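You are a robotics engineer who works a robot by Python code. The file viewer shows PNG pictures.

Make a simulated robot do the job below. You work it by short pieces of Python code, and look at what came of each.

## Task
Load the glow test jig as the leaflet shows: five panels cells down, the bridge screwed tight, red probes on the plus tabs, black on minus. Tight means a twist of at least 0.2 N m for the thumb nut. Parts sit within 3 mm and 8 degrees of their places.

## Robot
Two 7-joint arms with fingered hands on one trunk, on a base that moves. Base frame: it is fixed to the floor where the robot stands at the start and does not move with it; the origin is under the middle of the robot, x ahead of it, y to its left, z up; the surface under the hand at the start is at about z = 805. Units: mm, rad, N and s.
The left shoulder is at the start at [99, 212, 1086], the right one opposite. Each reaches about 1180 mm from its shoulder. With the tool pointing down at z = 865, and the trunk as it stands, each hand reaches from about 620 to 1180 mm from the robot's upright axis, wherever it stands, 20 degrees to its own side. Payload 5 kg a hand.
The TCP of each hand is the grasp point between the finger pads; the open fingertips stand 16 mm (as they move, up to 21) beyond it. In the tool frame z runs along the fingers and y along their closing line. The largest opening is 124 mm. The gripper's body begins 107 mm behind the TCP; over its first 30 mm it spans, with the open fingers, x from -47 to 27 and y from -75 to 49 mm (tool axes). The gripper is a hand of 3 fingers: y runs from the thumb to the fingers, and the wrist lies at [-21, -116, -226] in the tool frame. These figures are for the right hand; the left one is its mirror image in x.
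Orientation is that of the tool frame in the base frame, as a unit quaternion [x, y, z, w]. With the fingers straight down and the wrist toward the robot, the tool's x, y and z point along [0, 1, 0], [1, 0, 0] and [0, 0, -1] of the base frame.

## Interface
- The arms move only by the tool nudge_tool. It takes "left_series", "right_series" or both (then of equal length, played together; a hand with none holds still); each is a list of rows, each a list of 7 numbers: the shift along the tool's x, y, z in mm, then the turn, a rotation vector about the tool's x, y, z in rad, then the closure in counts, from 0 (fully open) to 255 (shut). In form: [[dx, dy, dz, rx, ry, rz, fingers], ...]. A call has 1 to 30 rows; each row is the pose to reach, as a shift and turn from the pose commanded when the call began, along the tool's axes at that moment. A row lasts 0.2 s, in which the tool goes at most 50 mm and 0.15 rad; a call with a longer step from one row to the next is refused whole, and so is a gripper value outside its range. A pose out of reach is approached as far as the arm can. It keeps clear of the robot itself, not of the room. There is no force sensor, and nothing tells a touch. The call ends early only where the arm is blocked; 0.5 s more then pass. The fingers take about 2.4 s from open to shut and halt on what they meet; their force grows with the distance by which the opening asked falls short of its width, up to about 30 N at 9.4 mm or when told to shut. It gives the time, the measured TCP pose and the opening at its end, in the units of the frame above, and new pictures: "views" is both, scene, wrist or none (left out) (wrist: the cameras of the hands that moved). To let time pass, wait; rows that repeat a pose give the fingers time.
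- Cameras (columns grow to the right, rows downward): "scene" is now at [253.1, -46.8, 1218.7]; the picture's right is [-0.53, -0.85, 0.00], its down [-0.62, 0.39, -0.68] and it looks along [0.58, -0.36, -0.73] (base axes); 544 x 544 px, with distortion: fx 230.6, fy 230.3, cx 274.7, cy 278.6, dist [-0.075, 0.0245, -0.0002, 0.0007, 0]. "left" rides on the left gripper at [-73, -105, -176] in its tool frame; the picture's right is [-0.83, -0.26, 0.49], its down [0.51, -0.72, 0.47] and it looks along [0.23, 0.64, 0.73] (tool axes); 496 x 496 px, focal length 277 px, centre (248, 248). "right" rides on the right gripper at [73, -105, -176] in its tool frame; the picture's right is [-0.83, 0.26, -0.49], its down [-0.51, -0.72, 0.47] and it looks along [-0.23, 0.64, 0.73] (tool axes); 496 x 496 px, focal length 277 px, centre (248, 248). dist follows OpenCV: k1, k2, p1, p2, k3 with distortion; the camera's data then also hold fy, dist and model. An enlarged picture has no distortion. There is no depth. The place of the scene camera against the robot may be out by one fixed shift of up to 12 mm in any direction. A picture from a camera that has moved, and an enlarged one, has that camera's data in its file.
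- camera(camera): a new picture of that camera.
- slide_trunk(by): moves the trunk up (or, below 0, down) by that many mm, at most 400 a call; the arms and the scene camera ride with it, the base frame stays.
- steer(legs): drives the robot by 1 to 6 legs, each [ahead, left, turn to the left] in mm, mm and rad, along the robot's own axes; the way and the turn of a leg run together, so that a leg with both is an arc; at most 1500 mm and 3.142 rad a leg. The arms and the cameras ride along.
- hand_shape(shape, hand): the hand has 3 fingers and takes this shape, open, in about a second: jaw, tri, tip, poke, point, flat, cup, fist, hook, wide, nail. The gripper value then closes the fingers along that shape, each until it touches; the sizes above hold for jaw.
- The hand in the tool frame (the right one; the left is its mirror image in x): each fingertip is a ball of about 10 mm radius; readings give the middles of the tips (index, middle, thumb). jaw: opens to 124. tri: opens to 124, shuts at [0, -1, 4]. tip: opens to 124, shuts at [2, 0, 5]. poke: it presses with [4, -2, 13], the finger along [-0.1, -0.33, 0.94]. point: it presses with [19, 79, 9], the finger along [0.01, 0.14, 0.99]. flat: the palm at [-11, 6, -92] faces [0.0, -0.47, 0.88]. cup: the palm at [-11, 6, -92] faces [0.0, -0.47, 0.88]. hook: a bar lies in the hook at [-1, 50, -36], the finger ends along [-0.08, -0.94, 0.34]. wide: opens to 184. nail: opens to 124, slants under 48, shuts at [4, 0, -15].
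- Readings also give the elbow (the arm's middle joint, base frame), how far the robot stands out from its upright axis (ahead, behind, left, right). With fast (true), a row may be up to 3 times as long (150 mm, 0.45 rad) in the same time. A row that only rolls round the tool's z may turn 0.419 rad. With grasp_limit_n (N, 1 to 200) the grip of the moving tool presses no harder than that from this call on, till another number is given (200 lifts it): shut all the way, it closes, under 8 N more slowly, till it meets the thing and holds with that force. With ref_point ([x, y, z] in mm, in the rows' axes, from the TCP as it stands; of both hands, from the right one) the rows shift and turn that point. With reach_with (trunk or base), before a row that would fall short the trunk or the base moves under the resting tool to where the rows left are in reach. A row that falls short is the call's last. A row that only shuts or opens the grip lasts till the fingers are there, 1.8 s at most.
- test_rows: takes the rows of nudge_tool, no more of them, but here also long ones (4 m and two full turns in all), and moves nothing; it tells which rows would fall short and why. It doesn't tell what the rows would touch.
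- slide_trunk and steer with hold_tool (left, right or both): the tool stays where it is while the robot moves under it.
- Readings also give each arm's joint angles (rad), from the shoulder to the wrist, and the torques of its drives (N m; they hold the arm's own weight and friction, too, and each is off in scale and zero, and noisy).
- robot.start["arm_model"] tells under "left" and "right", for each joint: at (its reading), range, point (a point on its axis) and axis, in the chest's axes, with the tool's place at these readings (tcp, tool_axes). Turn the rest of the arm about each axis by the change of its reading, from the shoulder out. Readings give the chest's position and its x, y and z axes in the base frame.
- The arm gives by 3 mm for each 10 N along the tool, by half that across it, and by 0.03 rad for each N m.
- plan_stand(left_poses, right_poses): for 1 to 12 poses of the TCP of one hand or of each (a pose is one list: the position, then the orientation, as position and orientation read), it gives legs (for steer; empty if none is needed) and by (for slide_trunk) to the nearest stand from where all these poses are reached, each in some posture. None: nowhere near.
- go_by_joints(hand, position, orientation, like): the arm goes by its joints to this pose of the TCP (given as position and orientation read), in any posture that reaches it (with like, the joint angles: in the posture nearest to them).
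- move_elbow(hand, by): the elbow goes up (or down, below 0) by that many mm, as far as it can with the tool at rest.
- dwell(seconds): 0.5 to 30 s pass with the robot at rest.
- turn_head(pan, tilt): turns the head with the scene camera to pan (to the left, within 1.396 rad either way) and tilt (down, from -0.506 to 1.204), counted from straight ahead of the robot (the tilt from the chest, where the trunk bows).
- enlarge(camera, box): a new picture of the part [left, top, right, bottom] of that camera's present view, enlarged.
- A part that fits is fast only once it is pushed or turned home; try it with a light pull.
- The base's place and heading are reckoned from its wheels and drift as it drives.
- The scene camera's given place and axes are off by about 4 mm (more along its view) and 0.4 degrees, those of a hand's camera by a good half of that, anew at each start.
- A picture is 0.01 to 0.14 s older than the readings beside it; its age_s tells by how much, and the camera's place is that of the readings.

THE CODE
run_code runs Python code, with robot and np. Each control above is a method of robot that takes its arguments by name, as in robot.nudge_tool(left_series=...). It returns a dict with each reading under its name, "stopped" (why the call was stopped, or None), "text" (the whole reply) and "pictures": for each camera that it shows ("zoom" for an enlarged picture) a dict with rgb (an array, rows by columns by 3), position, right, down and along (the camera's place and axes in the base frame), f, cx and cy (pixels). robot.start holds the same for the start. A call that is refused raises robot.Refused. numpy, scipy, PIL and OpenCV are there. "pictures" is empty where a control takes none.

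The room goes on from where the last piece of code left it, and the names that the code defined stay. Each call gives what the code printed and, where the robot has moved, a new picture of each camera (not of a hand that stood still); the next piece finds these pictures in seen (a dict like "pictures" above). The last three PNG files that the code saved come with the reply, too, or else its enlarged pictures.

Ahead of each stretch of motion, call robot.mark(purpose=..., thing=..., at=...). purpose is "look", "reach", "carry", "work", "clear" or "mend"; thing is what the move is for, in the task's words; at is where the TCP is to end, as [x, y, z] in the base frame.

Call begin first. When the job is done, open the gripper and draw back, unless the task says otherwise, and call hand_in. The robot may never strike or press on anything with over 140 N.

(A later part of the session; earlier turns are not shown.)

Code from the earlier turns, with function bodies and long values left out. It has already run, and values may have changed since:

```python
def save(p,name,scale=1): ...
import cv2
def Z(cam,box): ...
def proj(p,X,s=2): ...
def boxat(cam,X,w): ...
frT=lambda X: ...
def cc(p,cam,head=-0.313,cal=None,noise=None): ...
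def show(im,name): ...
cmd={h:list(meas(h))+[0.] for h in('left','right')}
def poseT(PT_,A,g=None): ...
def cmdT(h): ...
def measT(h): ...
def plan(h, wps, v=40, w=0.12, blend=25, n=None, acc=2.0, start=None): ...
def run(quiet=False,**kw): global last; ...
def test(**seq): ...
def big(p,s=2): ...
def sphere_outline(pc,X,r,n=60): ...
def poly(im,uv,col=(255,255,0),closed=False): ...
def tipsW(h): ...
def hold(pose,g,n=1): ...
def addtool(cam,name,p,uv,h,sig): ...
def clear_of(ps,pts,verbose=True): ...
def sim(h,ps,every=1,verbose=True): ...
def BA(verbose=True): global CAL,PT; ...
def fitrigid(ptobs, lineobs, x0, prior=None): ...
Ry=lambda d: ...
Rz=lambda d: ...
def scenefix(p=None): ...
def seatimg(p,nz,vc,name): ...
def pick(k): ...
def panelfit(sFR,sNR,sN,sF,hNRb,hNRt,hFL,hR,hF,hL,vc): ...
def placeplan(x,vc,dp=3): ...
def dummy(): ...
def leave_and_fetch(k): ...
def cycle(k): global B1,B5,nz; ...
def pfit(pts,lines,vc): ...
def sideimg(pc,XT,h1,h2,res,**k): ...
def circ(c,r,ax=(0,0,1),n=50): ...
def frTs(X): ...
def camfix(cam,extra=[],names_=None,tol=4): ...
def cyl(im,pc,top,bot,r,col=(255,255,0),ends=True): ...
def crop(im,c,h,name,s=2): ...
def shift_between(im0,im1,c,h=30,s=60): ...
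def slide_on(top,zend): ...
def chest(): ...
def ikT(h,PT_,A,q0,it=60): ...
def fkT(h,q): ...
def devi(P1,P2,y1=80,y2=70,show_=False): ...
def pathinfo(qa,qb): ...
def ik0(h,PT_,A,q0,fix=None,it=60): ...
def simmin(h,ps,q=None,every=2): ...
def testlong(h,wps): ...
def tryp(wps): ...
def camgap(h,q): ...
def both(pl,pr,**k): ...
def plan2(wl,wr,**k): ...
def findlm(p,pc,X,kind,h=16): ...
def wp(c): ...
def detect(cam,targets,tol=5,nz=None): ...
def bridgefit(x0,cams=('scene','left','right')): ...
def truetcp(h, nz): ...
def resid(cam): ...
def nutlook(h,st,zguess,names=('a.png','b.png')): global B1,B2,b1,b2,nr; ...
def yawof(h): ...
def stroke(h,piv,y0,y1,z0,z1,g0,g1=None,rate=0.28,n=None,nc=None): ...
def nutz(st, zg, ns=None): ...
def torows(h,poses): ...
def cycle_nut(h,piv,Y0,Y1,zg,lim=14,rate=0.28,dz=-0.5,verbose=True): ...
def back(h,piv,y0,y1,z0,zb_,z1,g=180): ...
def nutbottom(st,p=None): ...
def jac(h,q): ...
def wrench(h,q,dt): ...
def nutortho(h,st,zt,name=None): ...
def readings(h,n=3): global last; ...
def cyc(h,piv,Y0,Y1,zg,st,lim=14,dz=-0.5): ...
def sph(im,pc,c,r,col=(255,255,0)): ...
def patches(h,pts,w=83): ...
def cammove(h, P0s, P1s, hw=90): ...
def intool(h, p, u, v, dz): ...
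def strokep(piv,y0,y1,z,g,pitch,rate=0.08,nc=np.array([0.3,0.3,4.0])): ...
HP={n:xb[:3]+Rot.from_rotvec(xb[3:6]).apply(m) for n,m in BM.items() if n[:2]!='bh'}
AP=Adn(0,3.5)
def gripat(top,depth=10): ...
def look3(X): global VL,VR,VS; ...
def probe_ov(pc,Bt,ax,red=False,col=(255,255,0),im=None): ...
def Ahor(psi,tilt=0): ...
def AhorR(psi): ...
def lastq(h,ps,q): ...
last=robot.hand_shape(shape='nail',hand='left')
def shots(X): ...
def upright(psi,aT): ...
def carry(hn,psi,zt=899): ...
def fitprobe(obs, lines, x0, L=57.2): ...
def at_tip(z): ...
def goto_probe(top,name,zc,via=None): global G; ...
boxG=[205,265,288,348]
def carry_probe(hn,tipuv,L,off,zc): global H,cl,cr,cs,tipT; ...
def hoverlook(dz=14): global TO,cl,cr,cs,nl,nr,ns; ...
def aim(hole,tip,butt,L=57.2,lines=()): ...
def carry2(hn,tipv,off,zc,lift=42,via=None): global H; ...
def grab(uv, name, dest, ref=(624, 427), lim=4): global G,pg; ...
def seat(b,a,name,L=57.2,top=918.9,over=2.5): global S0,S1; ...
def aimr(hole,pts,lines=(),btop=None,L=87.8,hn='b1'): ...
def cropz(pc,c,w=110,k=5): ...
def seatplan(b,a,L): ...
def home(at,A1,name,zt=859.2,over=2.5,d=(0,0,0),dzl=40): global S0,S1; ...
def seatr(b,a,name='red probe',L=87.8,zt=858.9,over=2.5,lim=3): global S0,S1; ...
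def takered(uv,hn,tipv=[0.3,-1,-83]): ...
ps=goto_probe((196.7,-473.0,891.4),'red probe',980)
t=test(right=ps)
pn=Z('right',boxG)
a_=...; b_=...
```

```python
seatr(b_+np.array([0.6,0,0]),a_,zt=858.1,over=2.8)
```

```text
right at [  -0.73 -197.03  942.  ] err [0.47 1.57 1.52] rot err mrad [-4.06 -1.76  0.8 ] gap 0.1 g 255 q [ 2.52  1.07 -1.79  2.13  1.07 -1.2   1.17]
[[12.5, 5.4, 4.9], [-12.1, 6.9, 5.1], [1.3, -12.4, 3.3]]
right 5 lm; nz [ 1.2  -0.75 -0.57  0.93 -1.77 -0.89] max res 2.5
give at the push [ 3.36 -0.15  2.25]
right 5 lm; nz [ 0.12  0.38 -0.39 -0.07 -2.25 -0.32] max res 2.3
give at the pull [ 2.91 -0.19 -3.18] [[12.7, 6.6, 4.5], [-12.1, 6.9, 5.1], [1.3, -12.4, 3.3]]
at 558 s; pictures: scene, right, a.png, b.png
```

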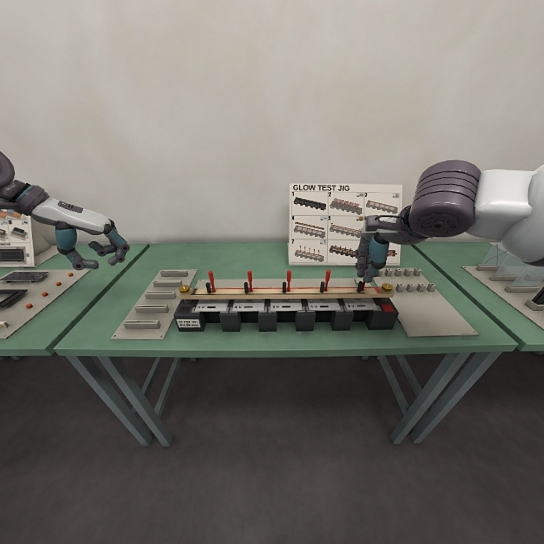

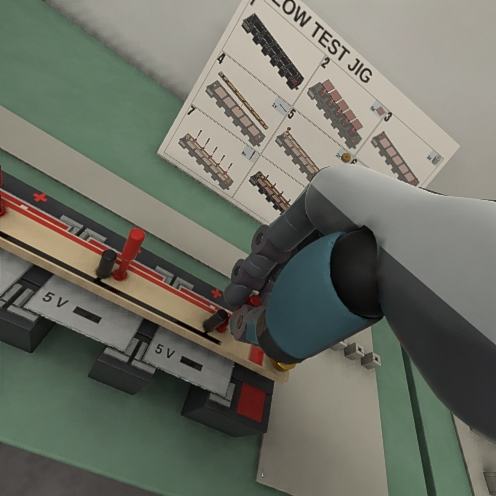

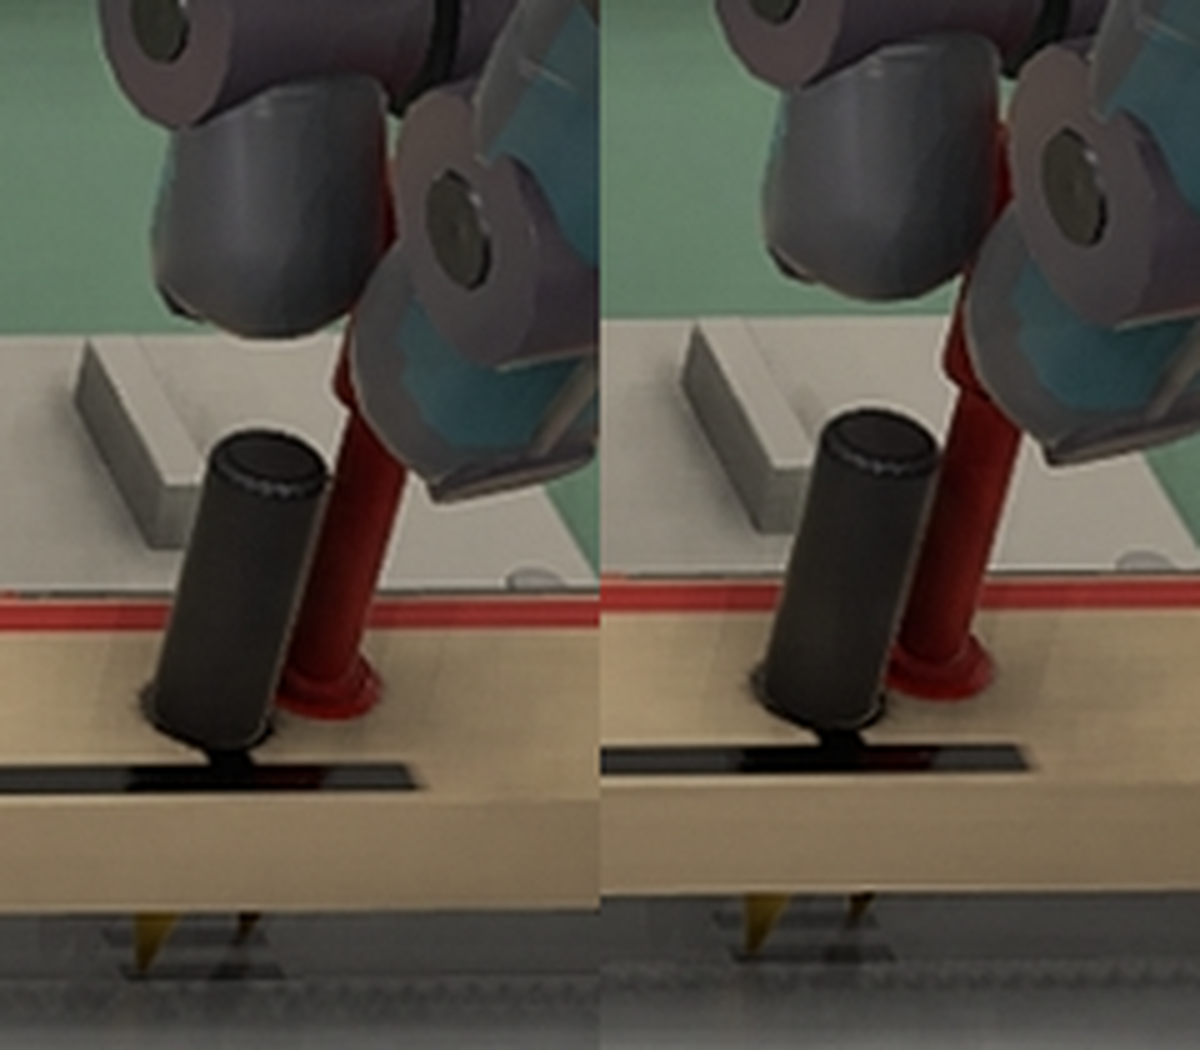

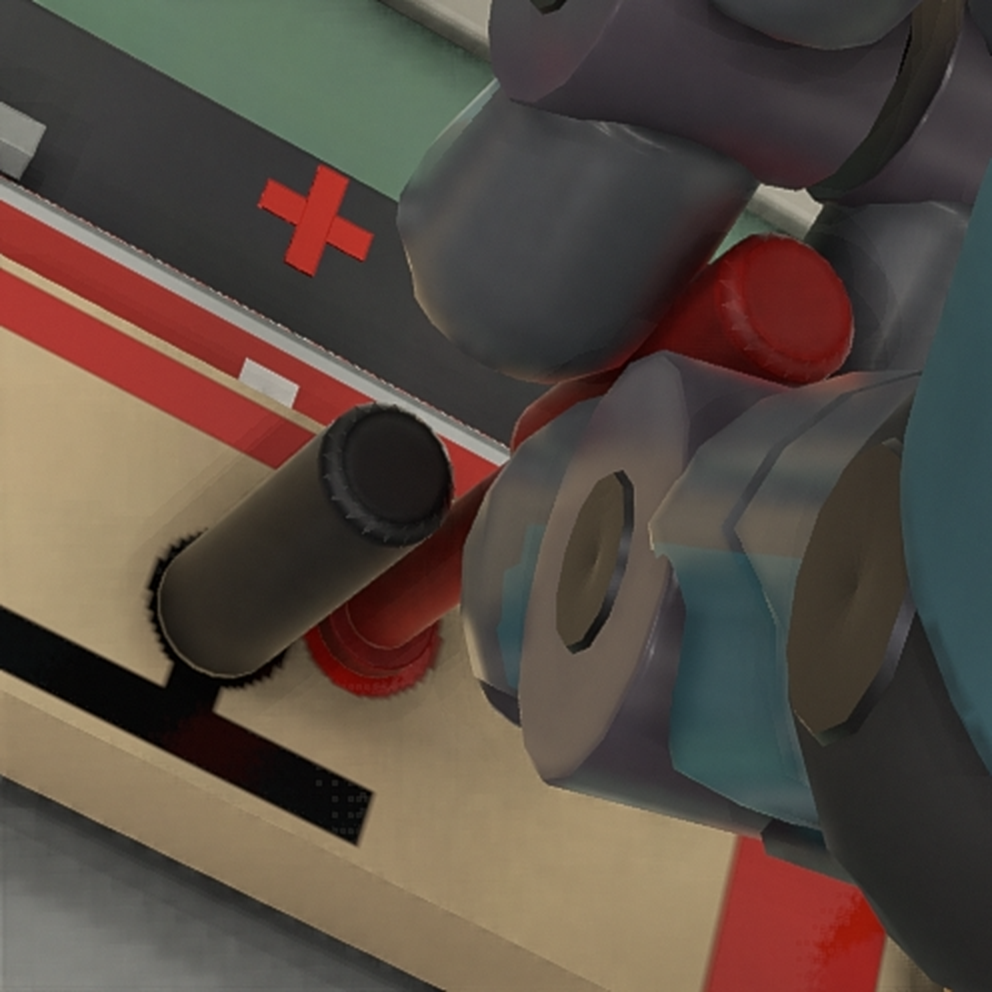

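```python
ns=camfix('scene');nl=camfix('left');nr=camfix('right')
ims=[];ims2=[];CS={};CL={}
for k in ['r1','r2','r3','r4']:
    p=Z('scene',boxat('scene',frT(HP[k]+[0,0,15]),91));c=cc(p,'scene',noise=ns);CS[k]=c
    im=big(p)
    for kk,Lk in ((k,58.6),('b'+k[1],28)):
        q=proj(c,frT(HP[kk]+[0,0,Lk]));cv2.drawMarker(im,tuple(np.round(q).astype(int)),(0,255,255),cv2.MARKER_CROSS,8,1)
        q=proj(c,frT(HP[kk]+[0,0,-29.2]));cv2.drawMarker(im,tuple(np.round(q).astype(int)),(0,255,255),cv2.MARKER_CROSS,4,1)
    ims.append(im[350:760,440:640])
show(cv2.resize(np.hstack(ims),None,fx=2,fy=2,interpolation=cv2.INTER_CUBIC),'a.png')
p=Z('left',boxat('left',frT(HP['r1']+[0,-30,25]),140));c=cc(p,'left',noise=nl);im=big(p)
for k in ['r1','r2','r3','b1','b2','b3']:
    q=proj(c,frT(HP[k]+[0,0,58.6 if k[0]=='r' else 28]));cv2.drawMarker(im,tuple(np.round(q).astype(int)),(0,255,255),cv2.MARKER_CROSS,10,1)
show(im,'b.png')
```

```text
scene 6 lm; nz [-0.13  0.07 -0.17 -0.29 -0.38  0.03] max res 0.5
left 8 lm; nz [-0.02  1.67 -0.3  -0.28 -0.4  -1.31] max res 3.3
right 5 lm; nz [ 0.12  0.38 -0.39 -0.07 -2.24 -0.32] max res 2.3
at 558 s; pictures: a.png, b.png
```

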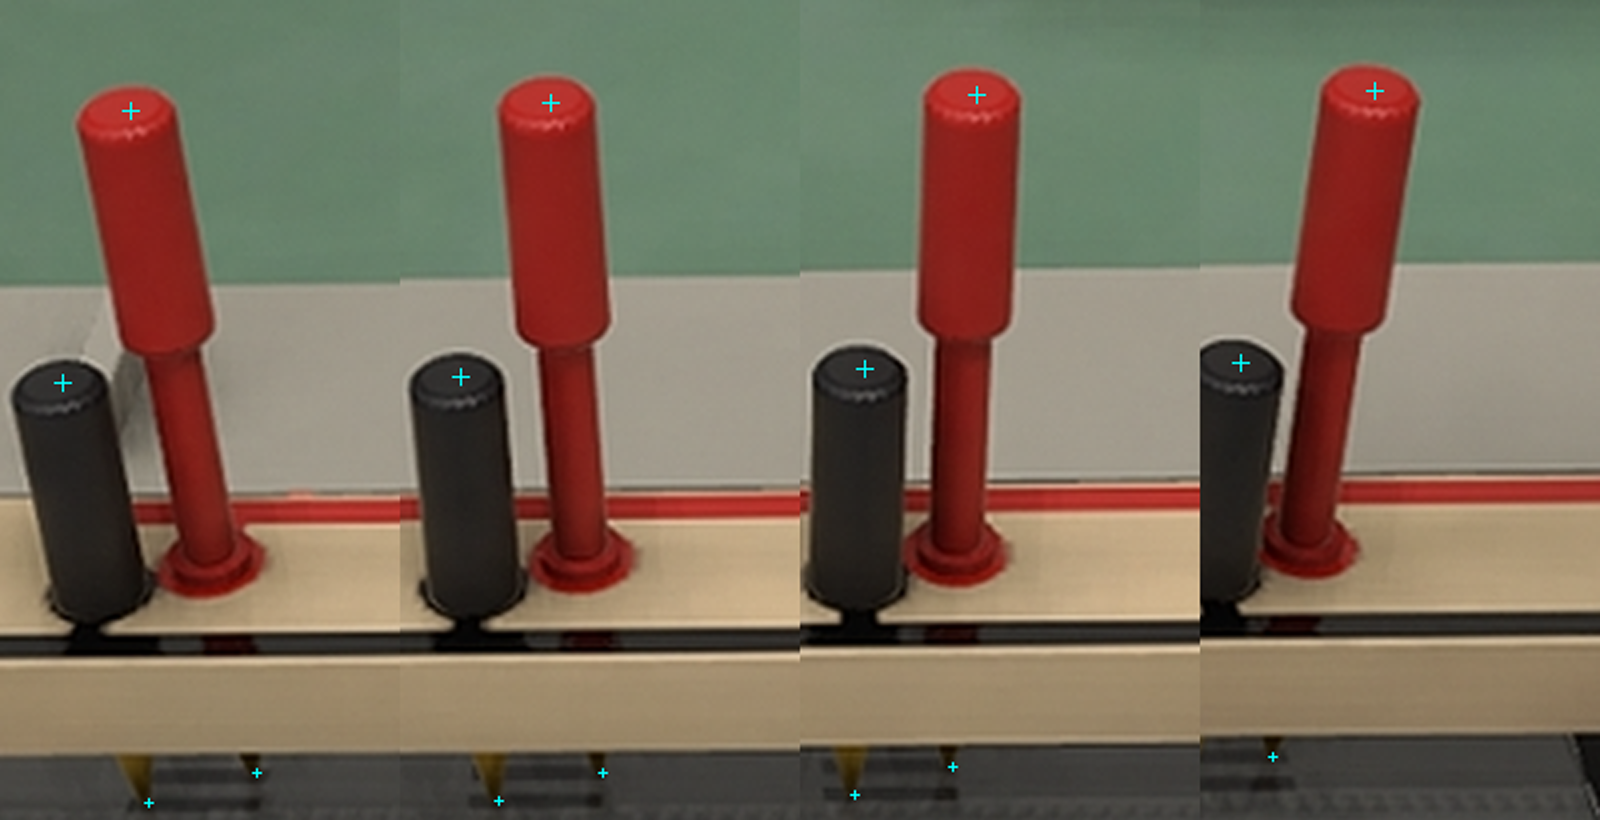

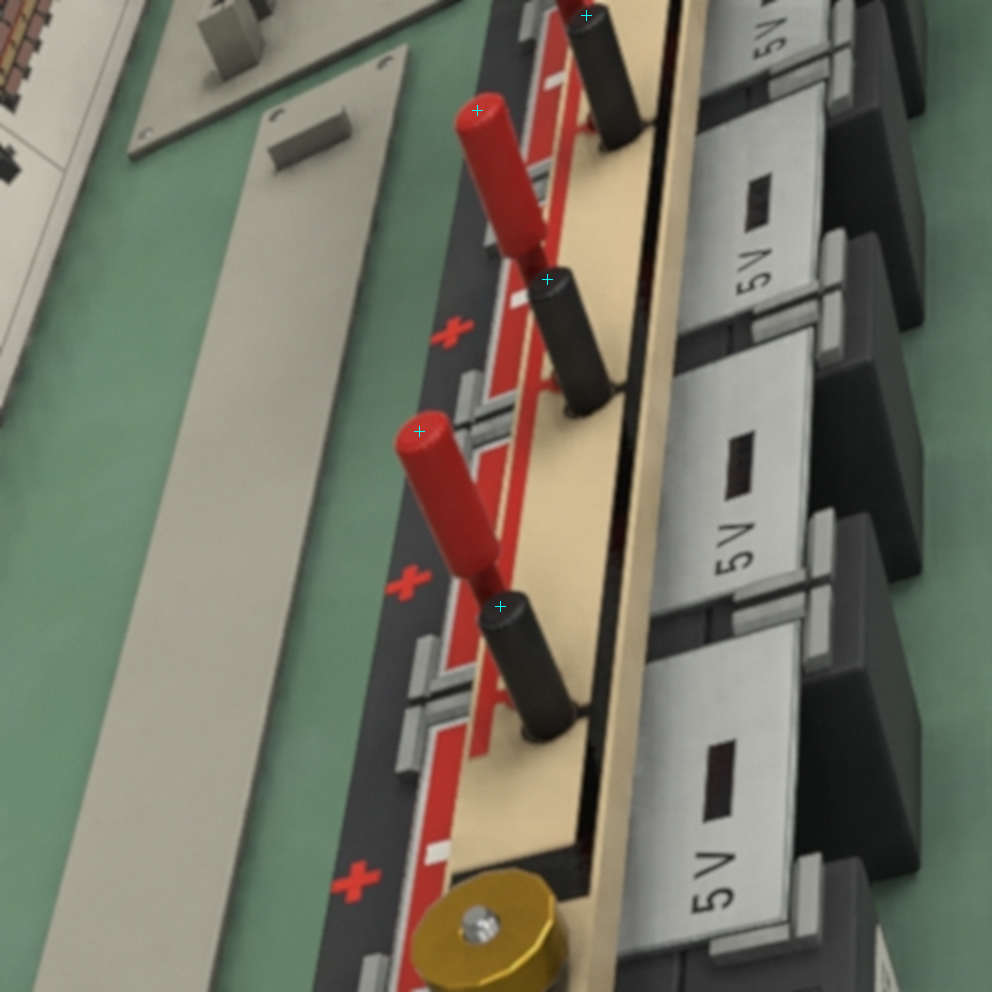

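```python
Pc,Ac=cmdT('right');print(Pc,cmdT('left'))
```

```text
[  -1.2  -198.6   945.78] (array([  0., 440., 965.]), array([[ 0.87,  0.5 ,  0.  ],
       [ 0.5 , -0.87,  0.  ],
       [ 0.  ,  0.  , -1.  ]]))
at 558 s; pictures: none, as the robot has not moved
```

```python
Pc,Ac=cmdT('right');E=[-90,-330,1030]
robot.mark(purpose='clear',thing='red probe',at=list(frT(E)))
op=hold(cmd['right'],200,1)
ps=plan('right',[poseT([Pc[0],Pc[1],985],Ac,200)+(15,),poseT([-20,-230,1015],AP,140)+(28,),poseT(E,AP,0)+(28,)],start=op[0])
Pl,Al=cmdT('left')
pl=plan('left',[poseT([-30,450,1000],Al,0)+(8,)],n=len(ps))
t=test(right=ps,left=pl)
if 'every row is in reach' in t['text'] and 'short' not in t['text']:
    run(right=op,grasp_limit_n=3,quiet=True)
    run(right=ps,left=pl)
    print(last['right_fingertips'],last['left_fingertips'])
```

```text
every row is in reach
left fingertips at the last pose, as now bent (base frame): [[692.0, 89.0, 1014.0], [703.0, 115.0, 1057.0], [685.0, 127.0, 1017.0]]
right fingertips at the last pose, as now bent (base frame): [[410.0, -605.0, 1026.0], [402.0, -629.0, 1026.0], [388.0, -611.0, 1026.0]]
left at [-30.45 448.74 999.4 ] err [-0.45 -1.26 -0.6 ] rot err mrad [0.   0.   2.78] gap 78.0 g 0 q [ 2.11  1.28 -1.16  1.7   1.95 -1.36 -0.61]
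right at [ -90.25 -328.97 1030.6 ] err [-0.25  1.03  0.6 ] rot err mrad [-1.28 -4.94  2.49] gap 79.8 g 0 q [ 2.65  1.4  -1.67  2.2   1.33 -1.32  0.83]
[[12.1, 50.2, 5.1], [-12.3, 50.0, 4.8], [-0.2, -50.4, 4.0]] [[-0.2, 51.8, 5.4], [12.4, -3.6, -57.1], [2.2, -53.2, 2.9]]
at 562 s; pictures: scene, right, left
```

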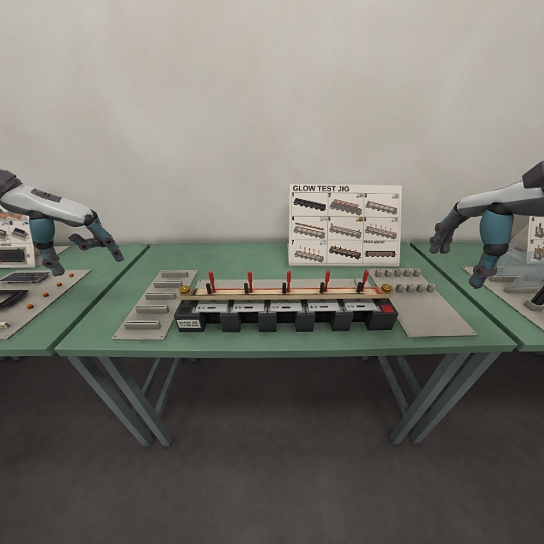

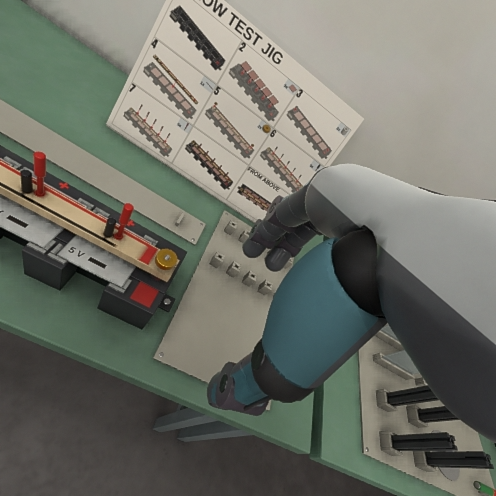

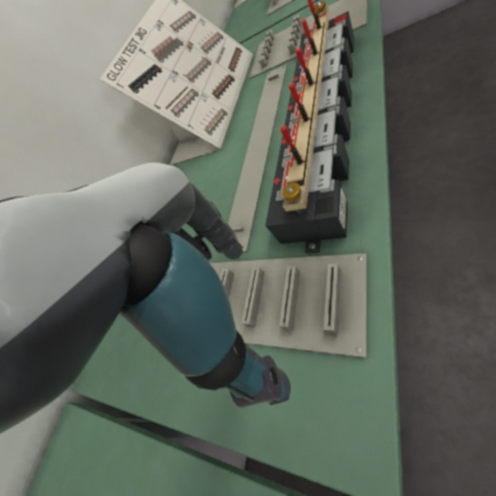

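```python
ns=camfix('scene')
rows=[]
for v in (165,0,-165):
    p=Z('scene',boxat('scene',frT([0,v,885]),100));c=cc(p,'scene',noise=ns);im=big(p)
    for k in HP:
        q=proj(c,frT(HP[k]+[0,0,58.6 if k[0]=='r' else 28]));cv2.drawMarker(im,tuple(np.round(q).astype(int)),(0,255,255),cv2.MARKER_CROSS,6,1)
    rows.append(im[280:900])
show(np.vstack(rows[:2]),'a.png');show(rows[2],'b.png')
save(Z('scene',[286,168,406,288]),'c.png',2)
```

```text
scene 6 lm; nz [-0.09  0.07 -0.2  -0.32 -0.45  0.14] max res 0.4
at 572 s; pictures: a.png, b.png, c.png
```

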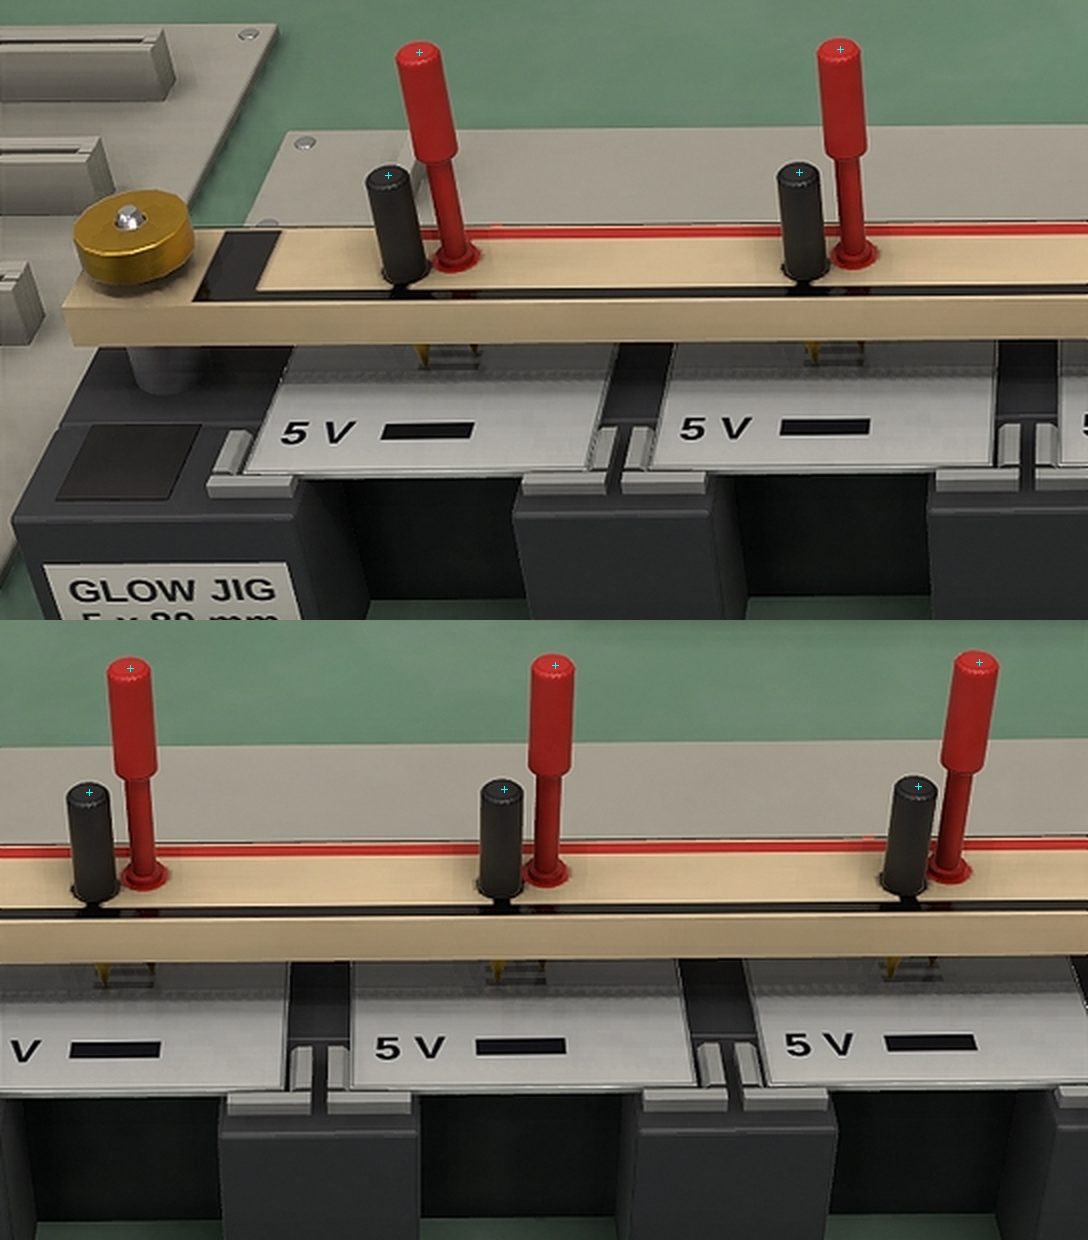

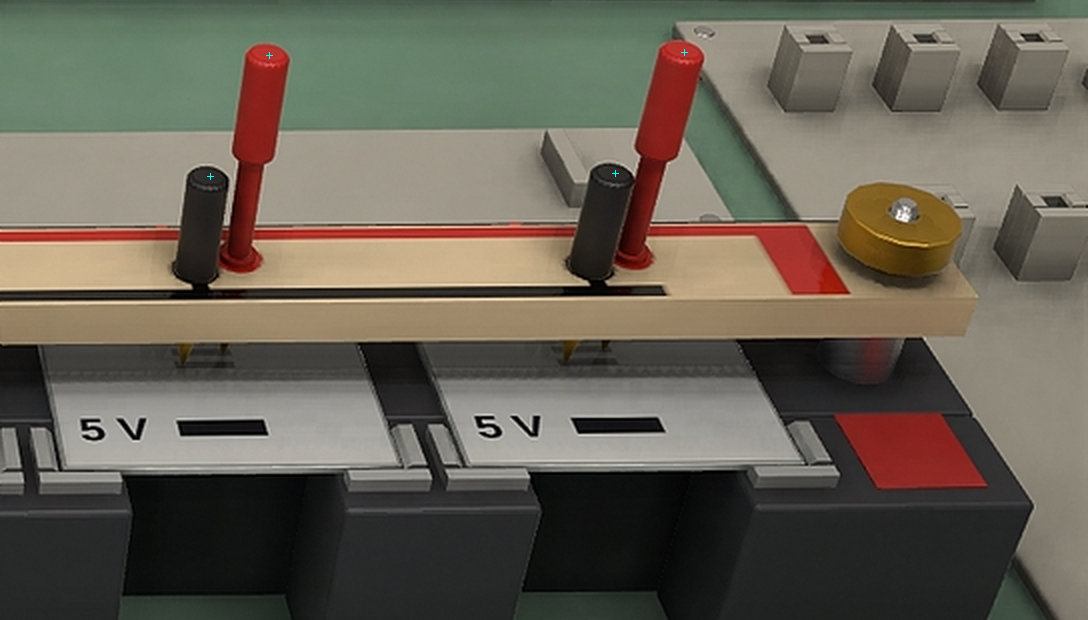

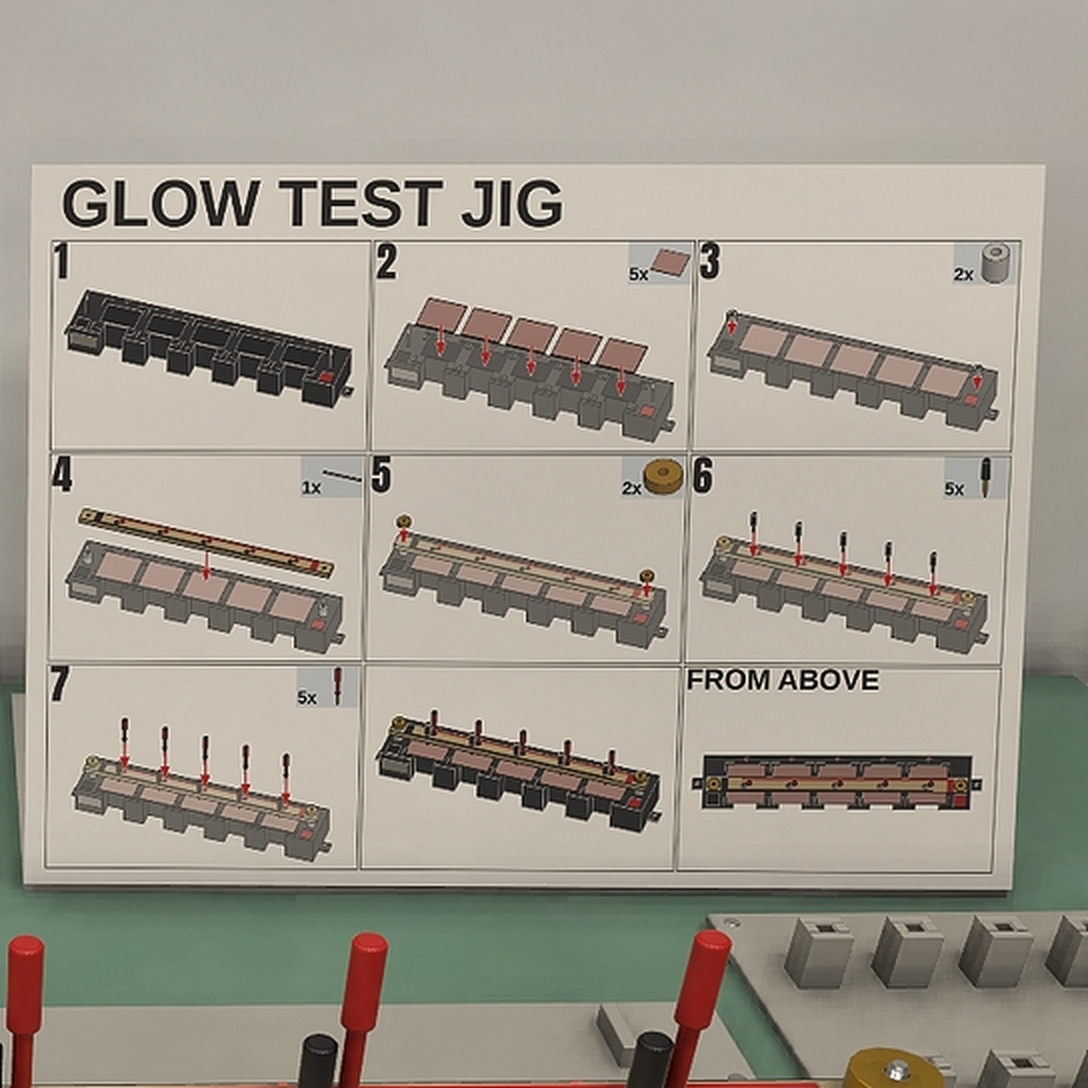

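Request:
hand_in()

```text
Handed in.
```

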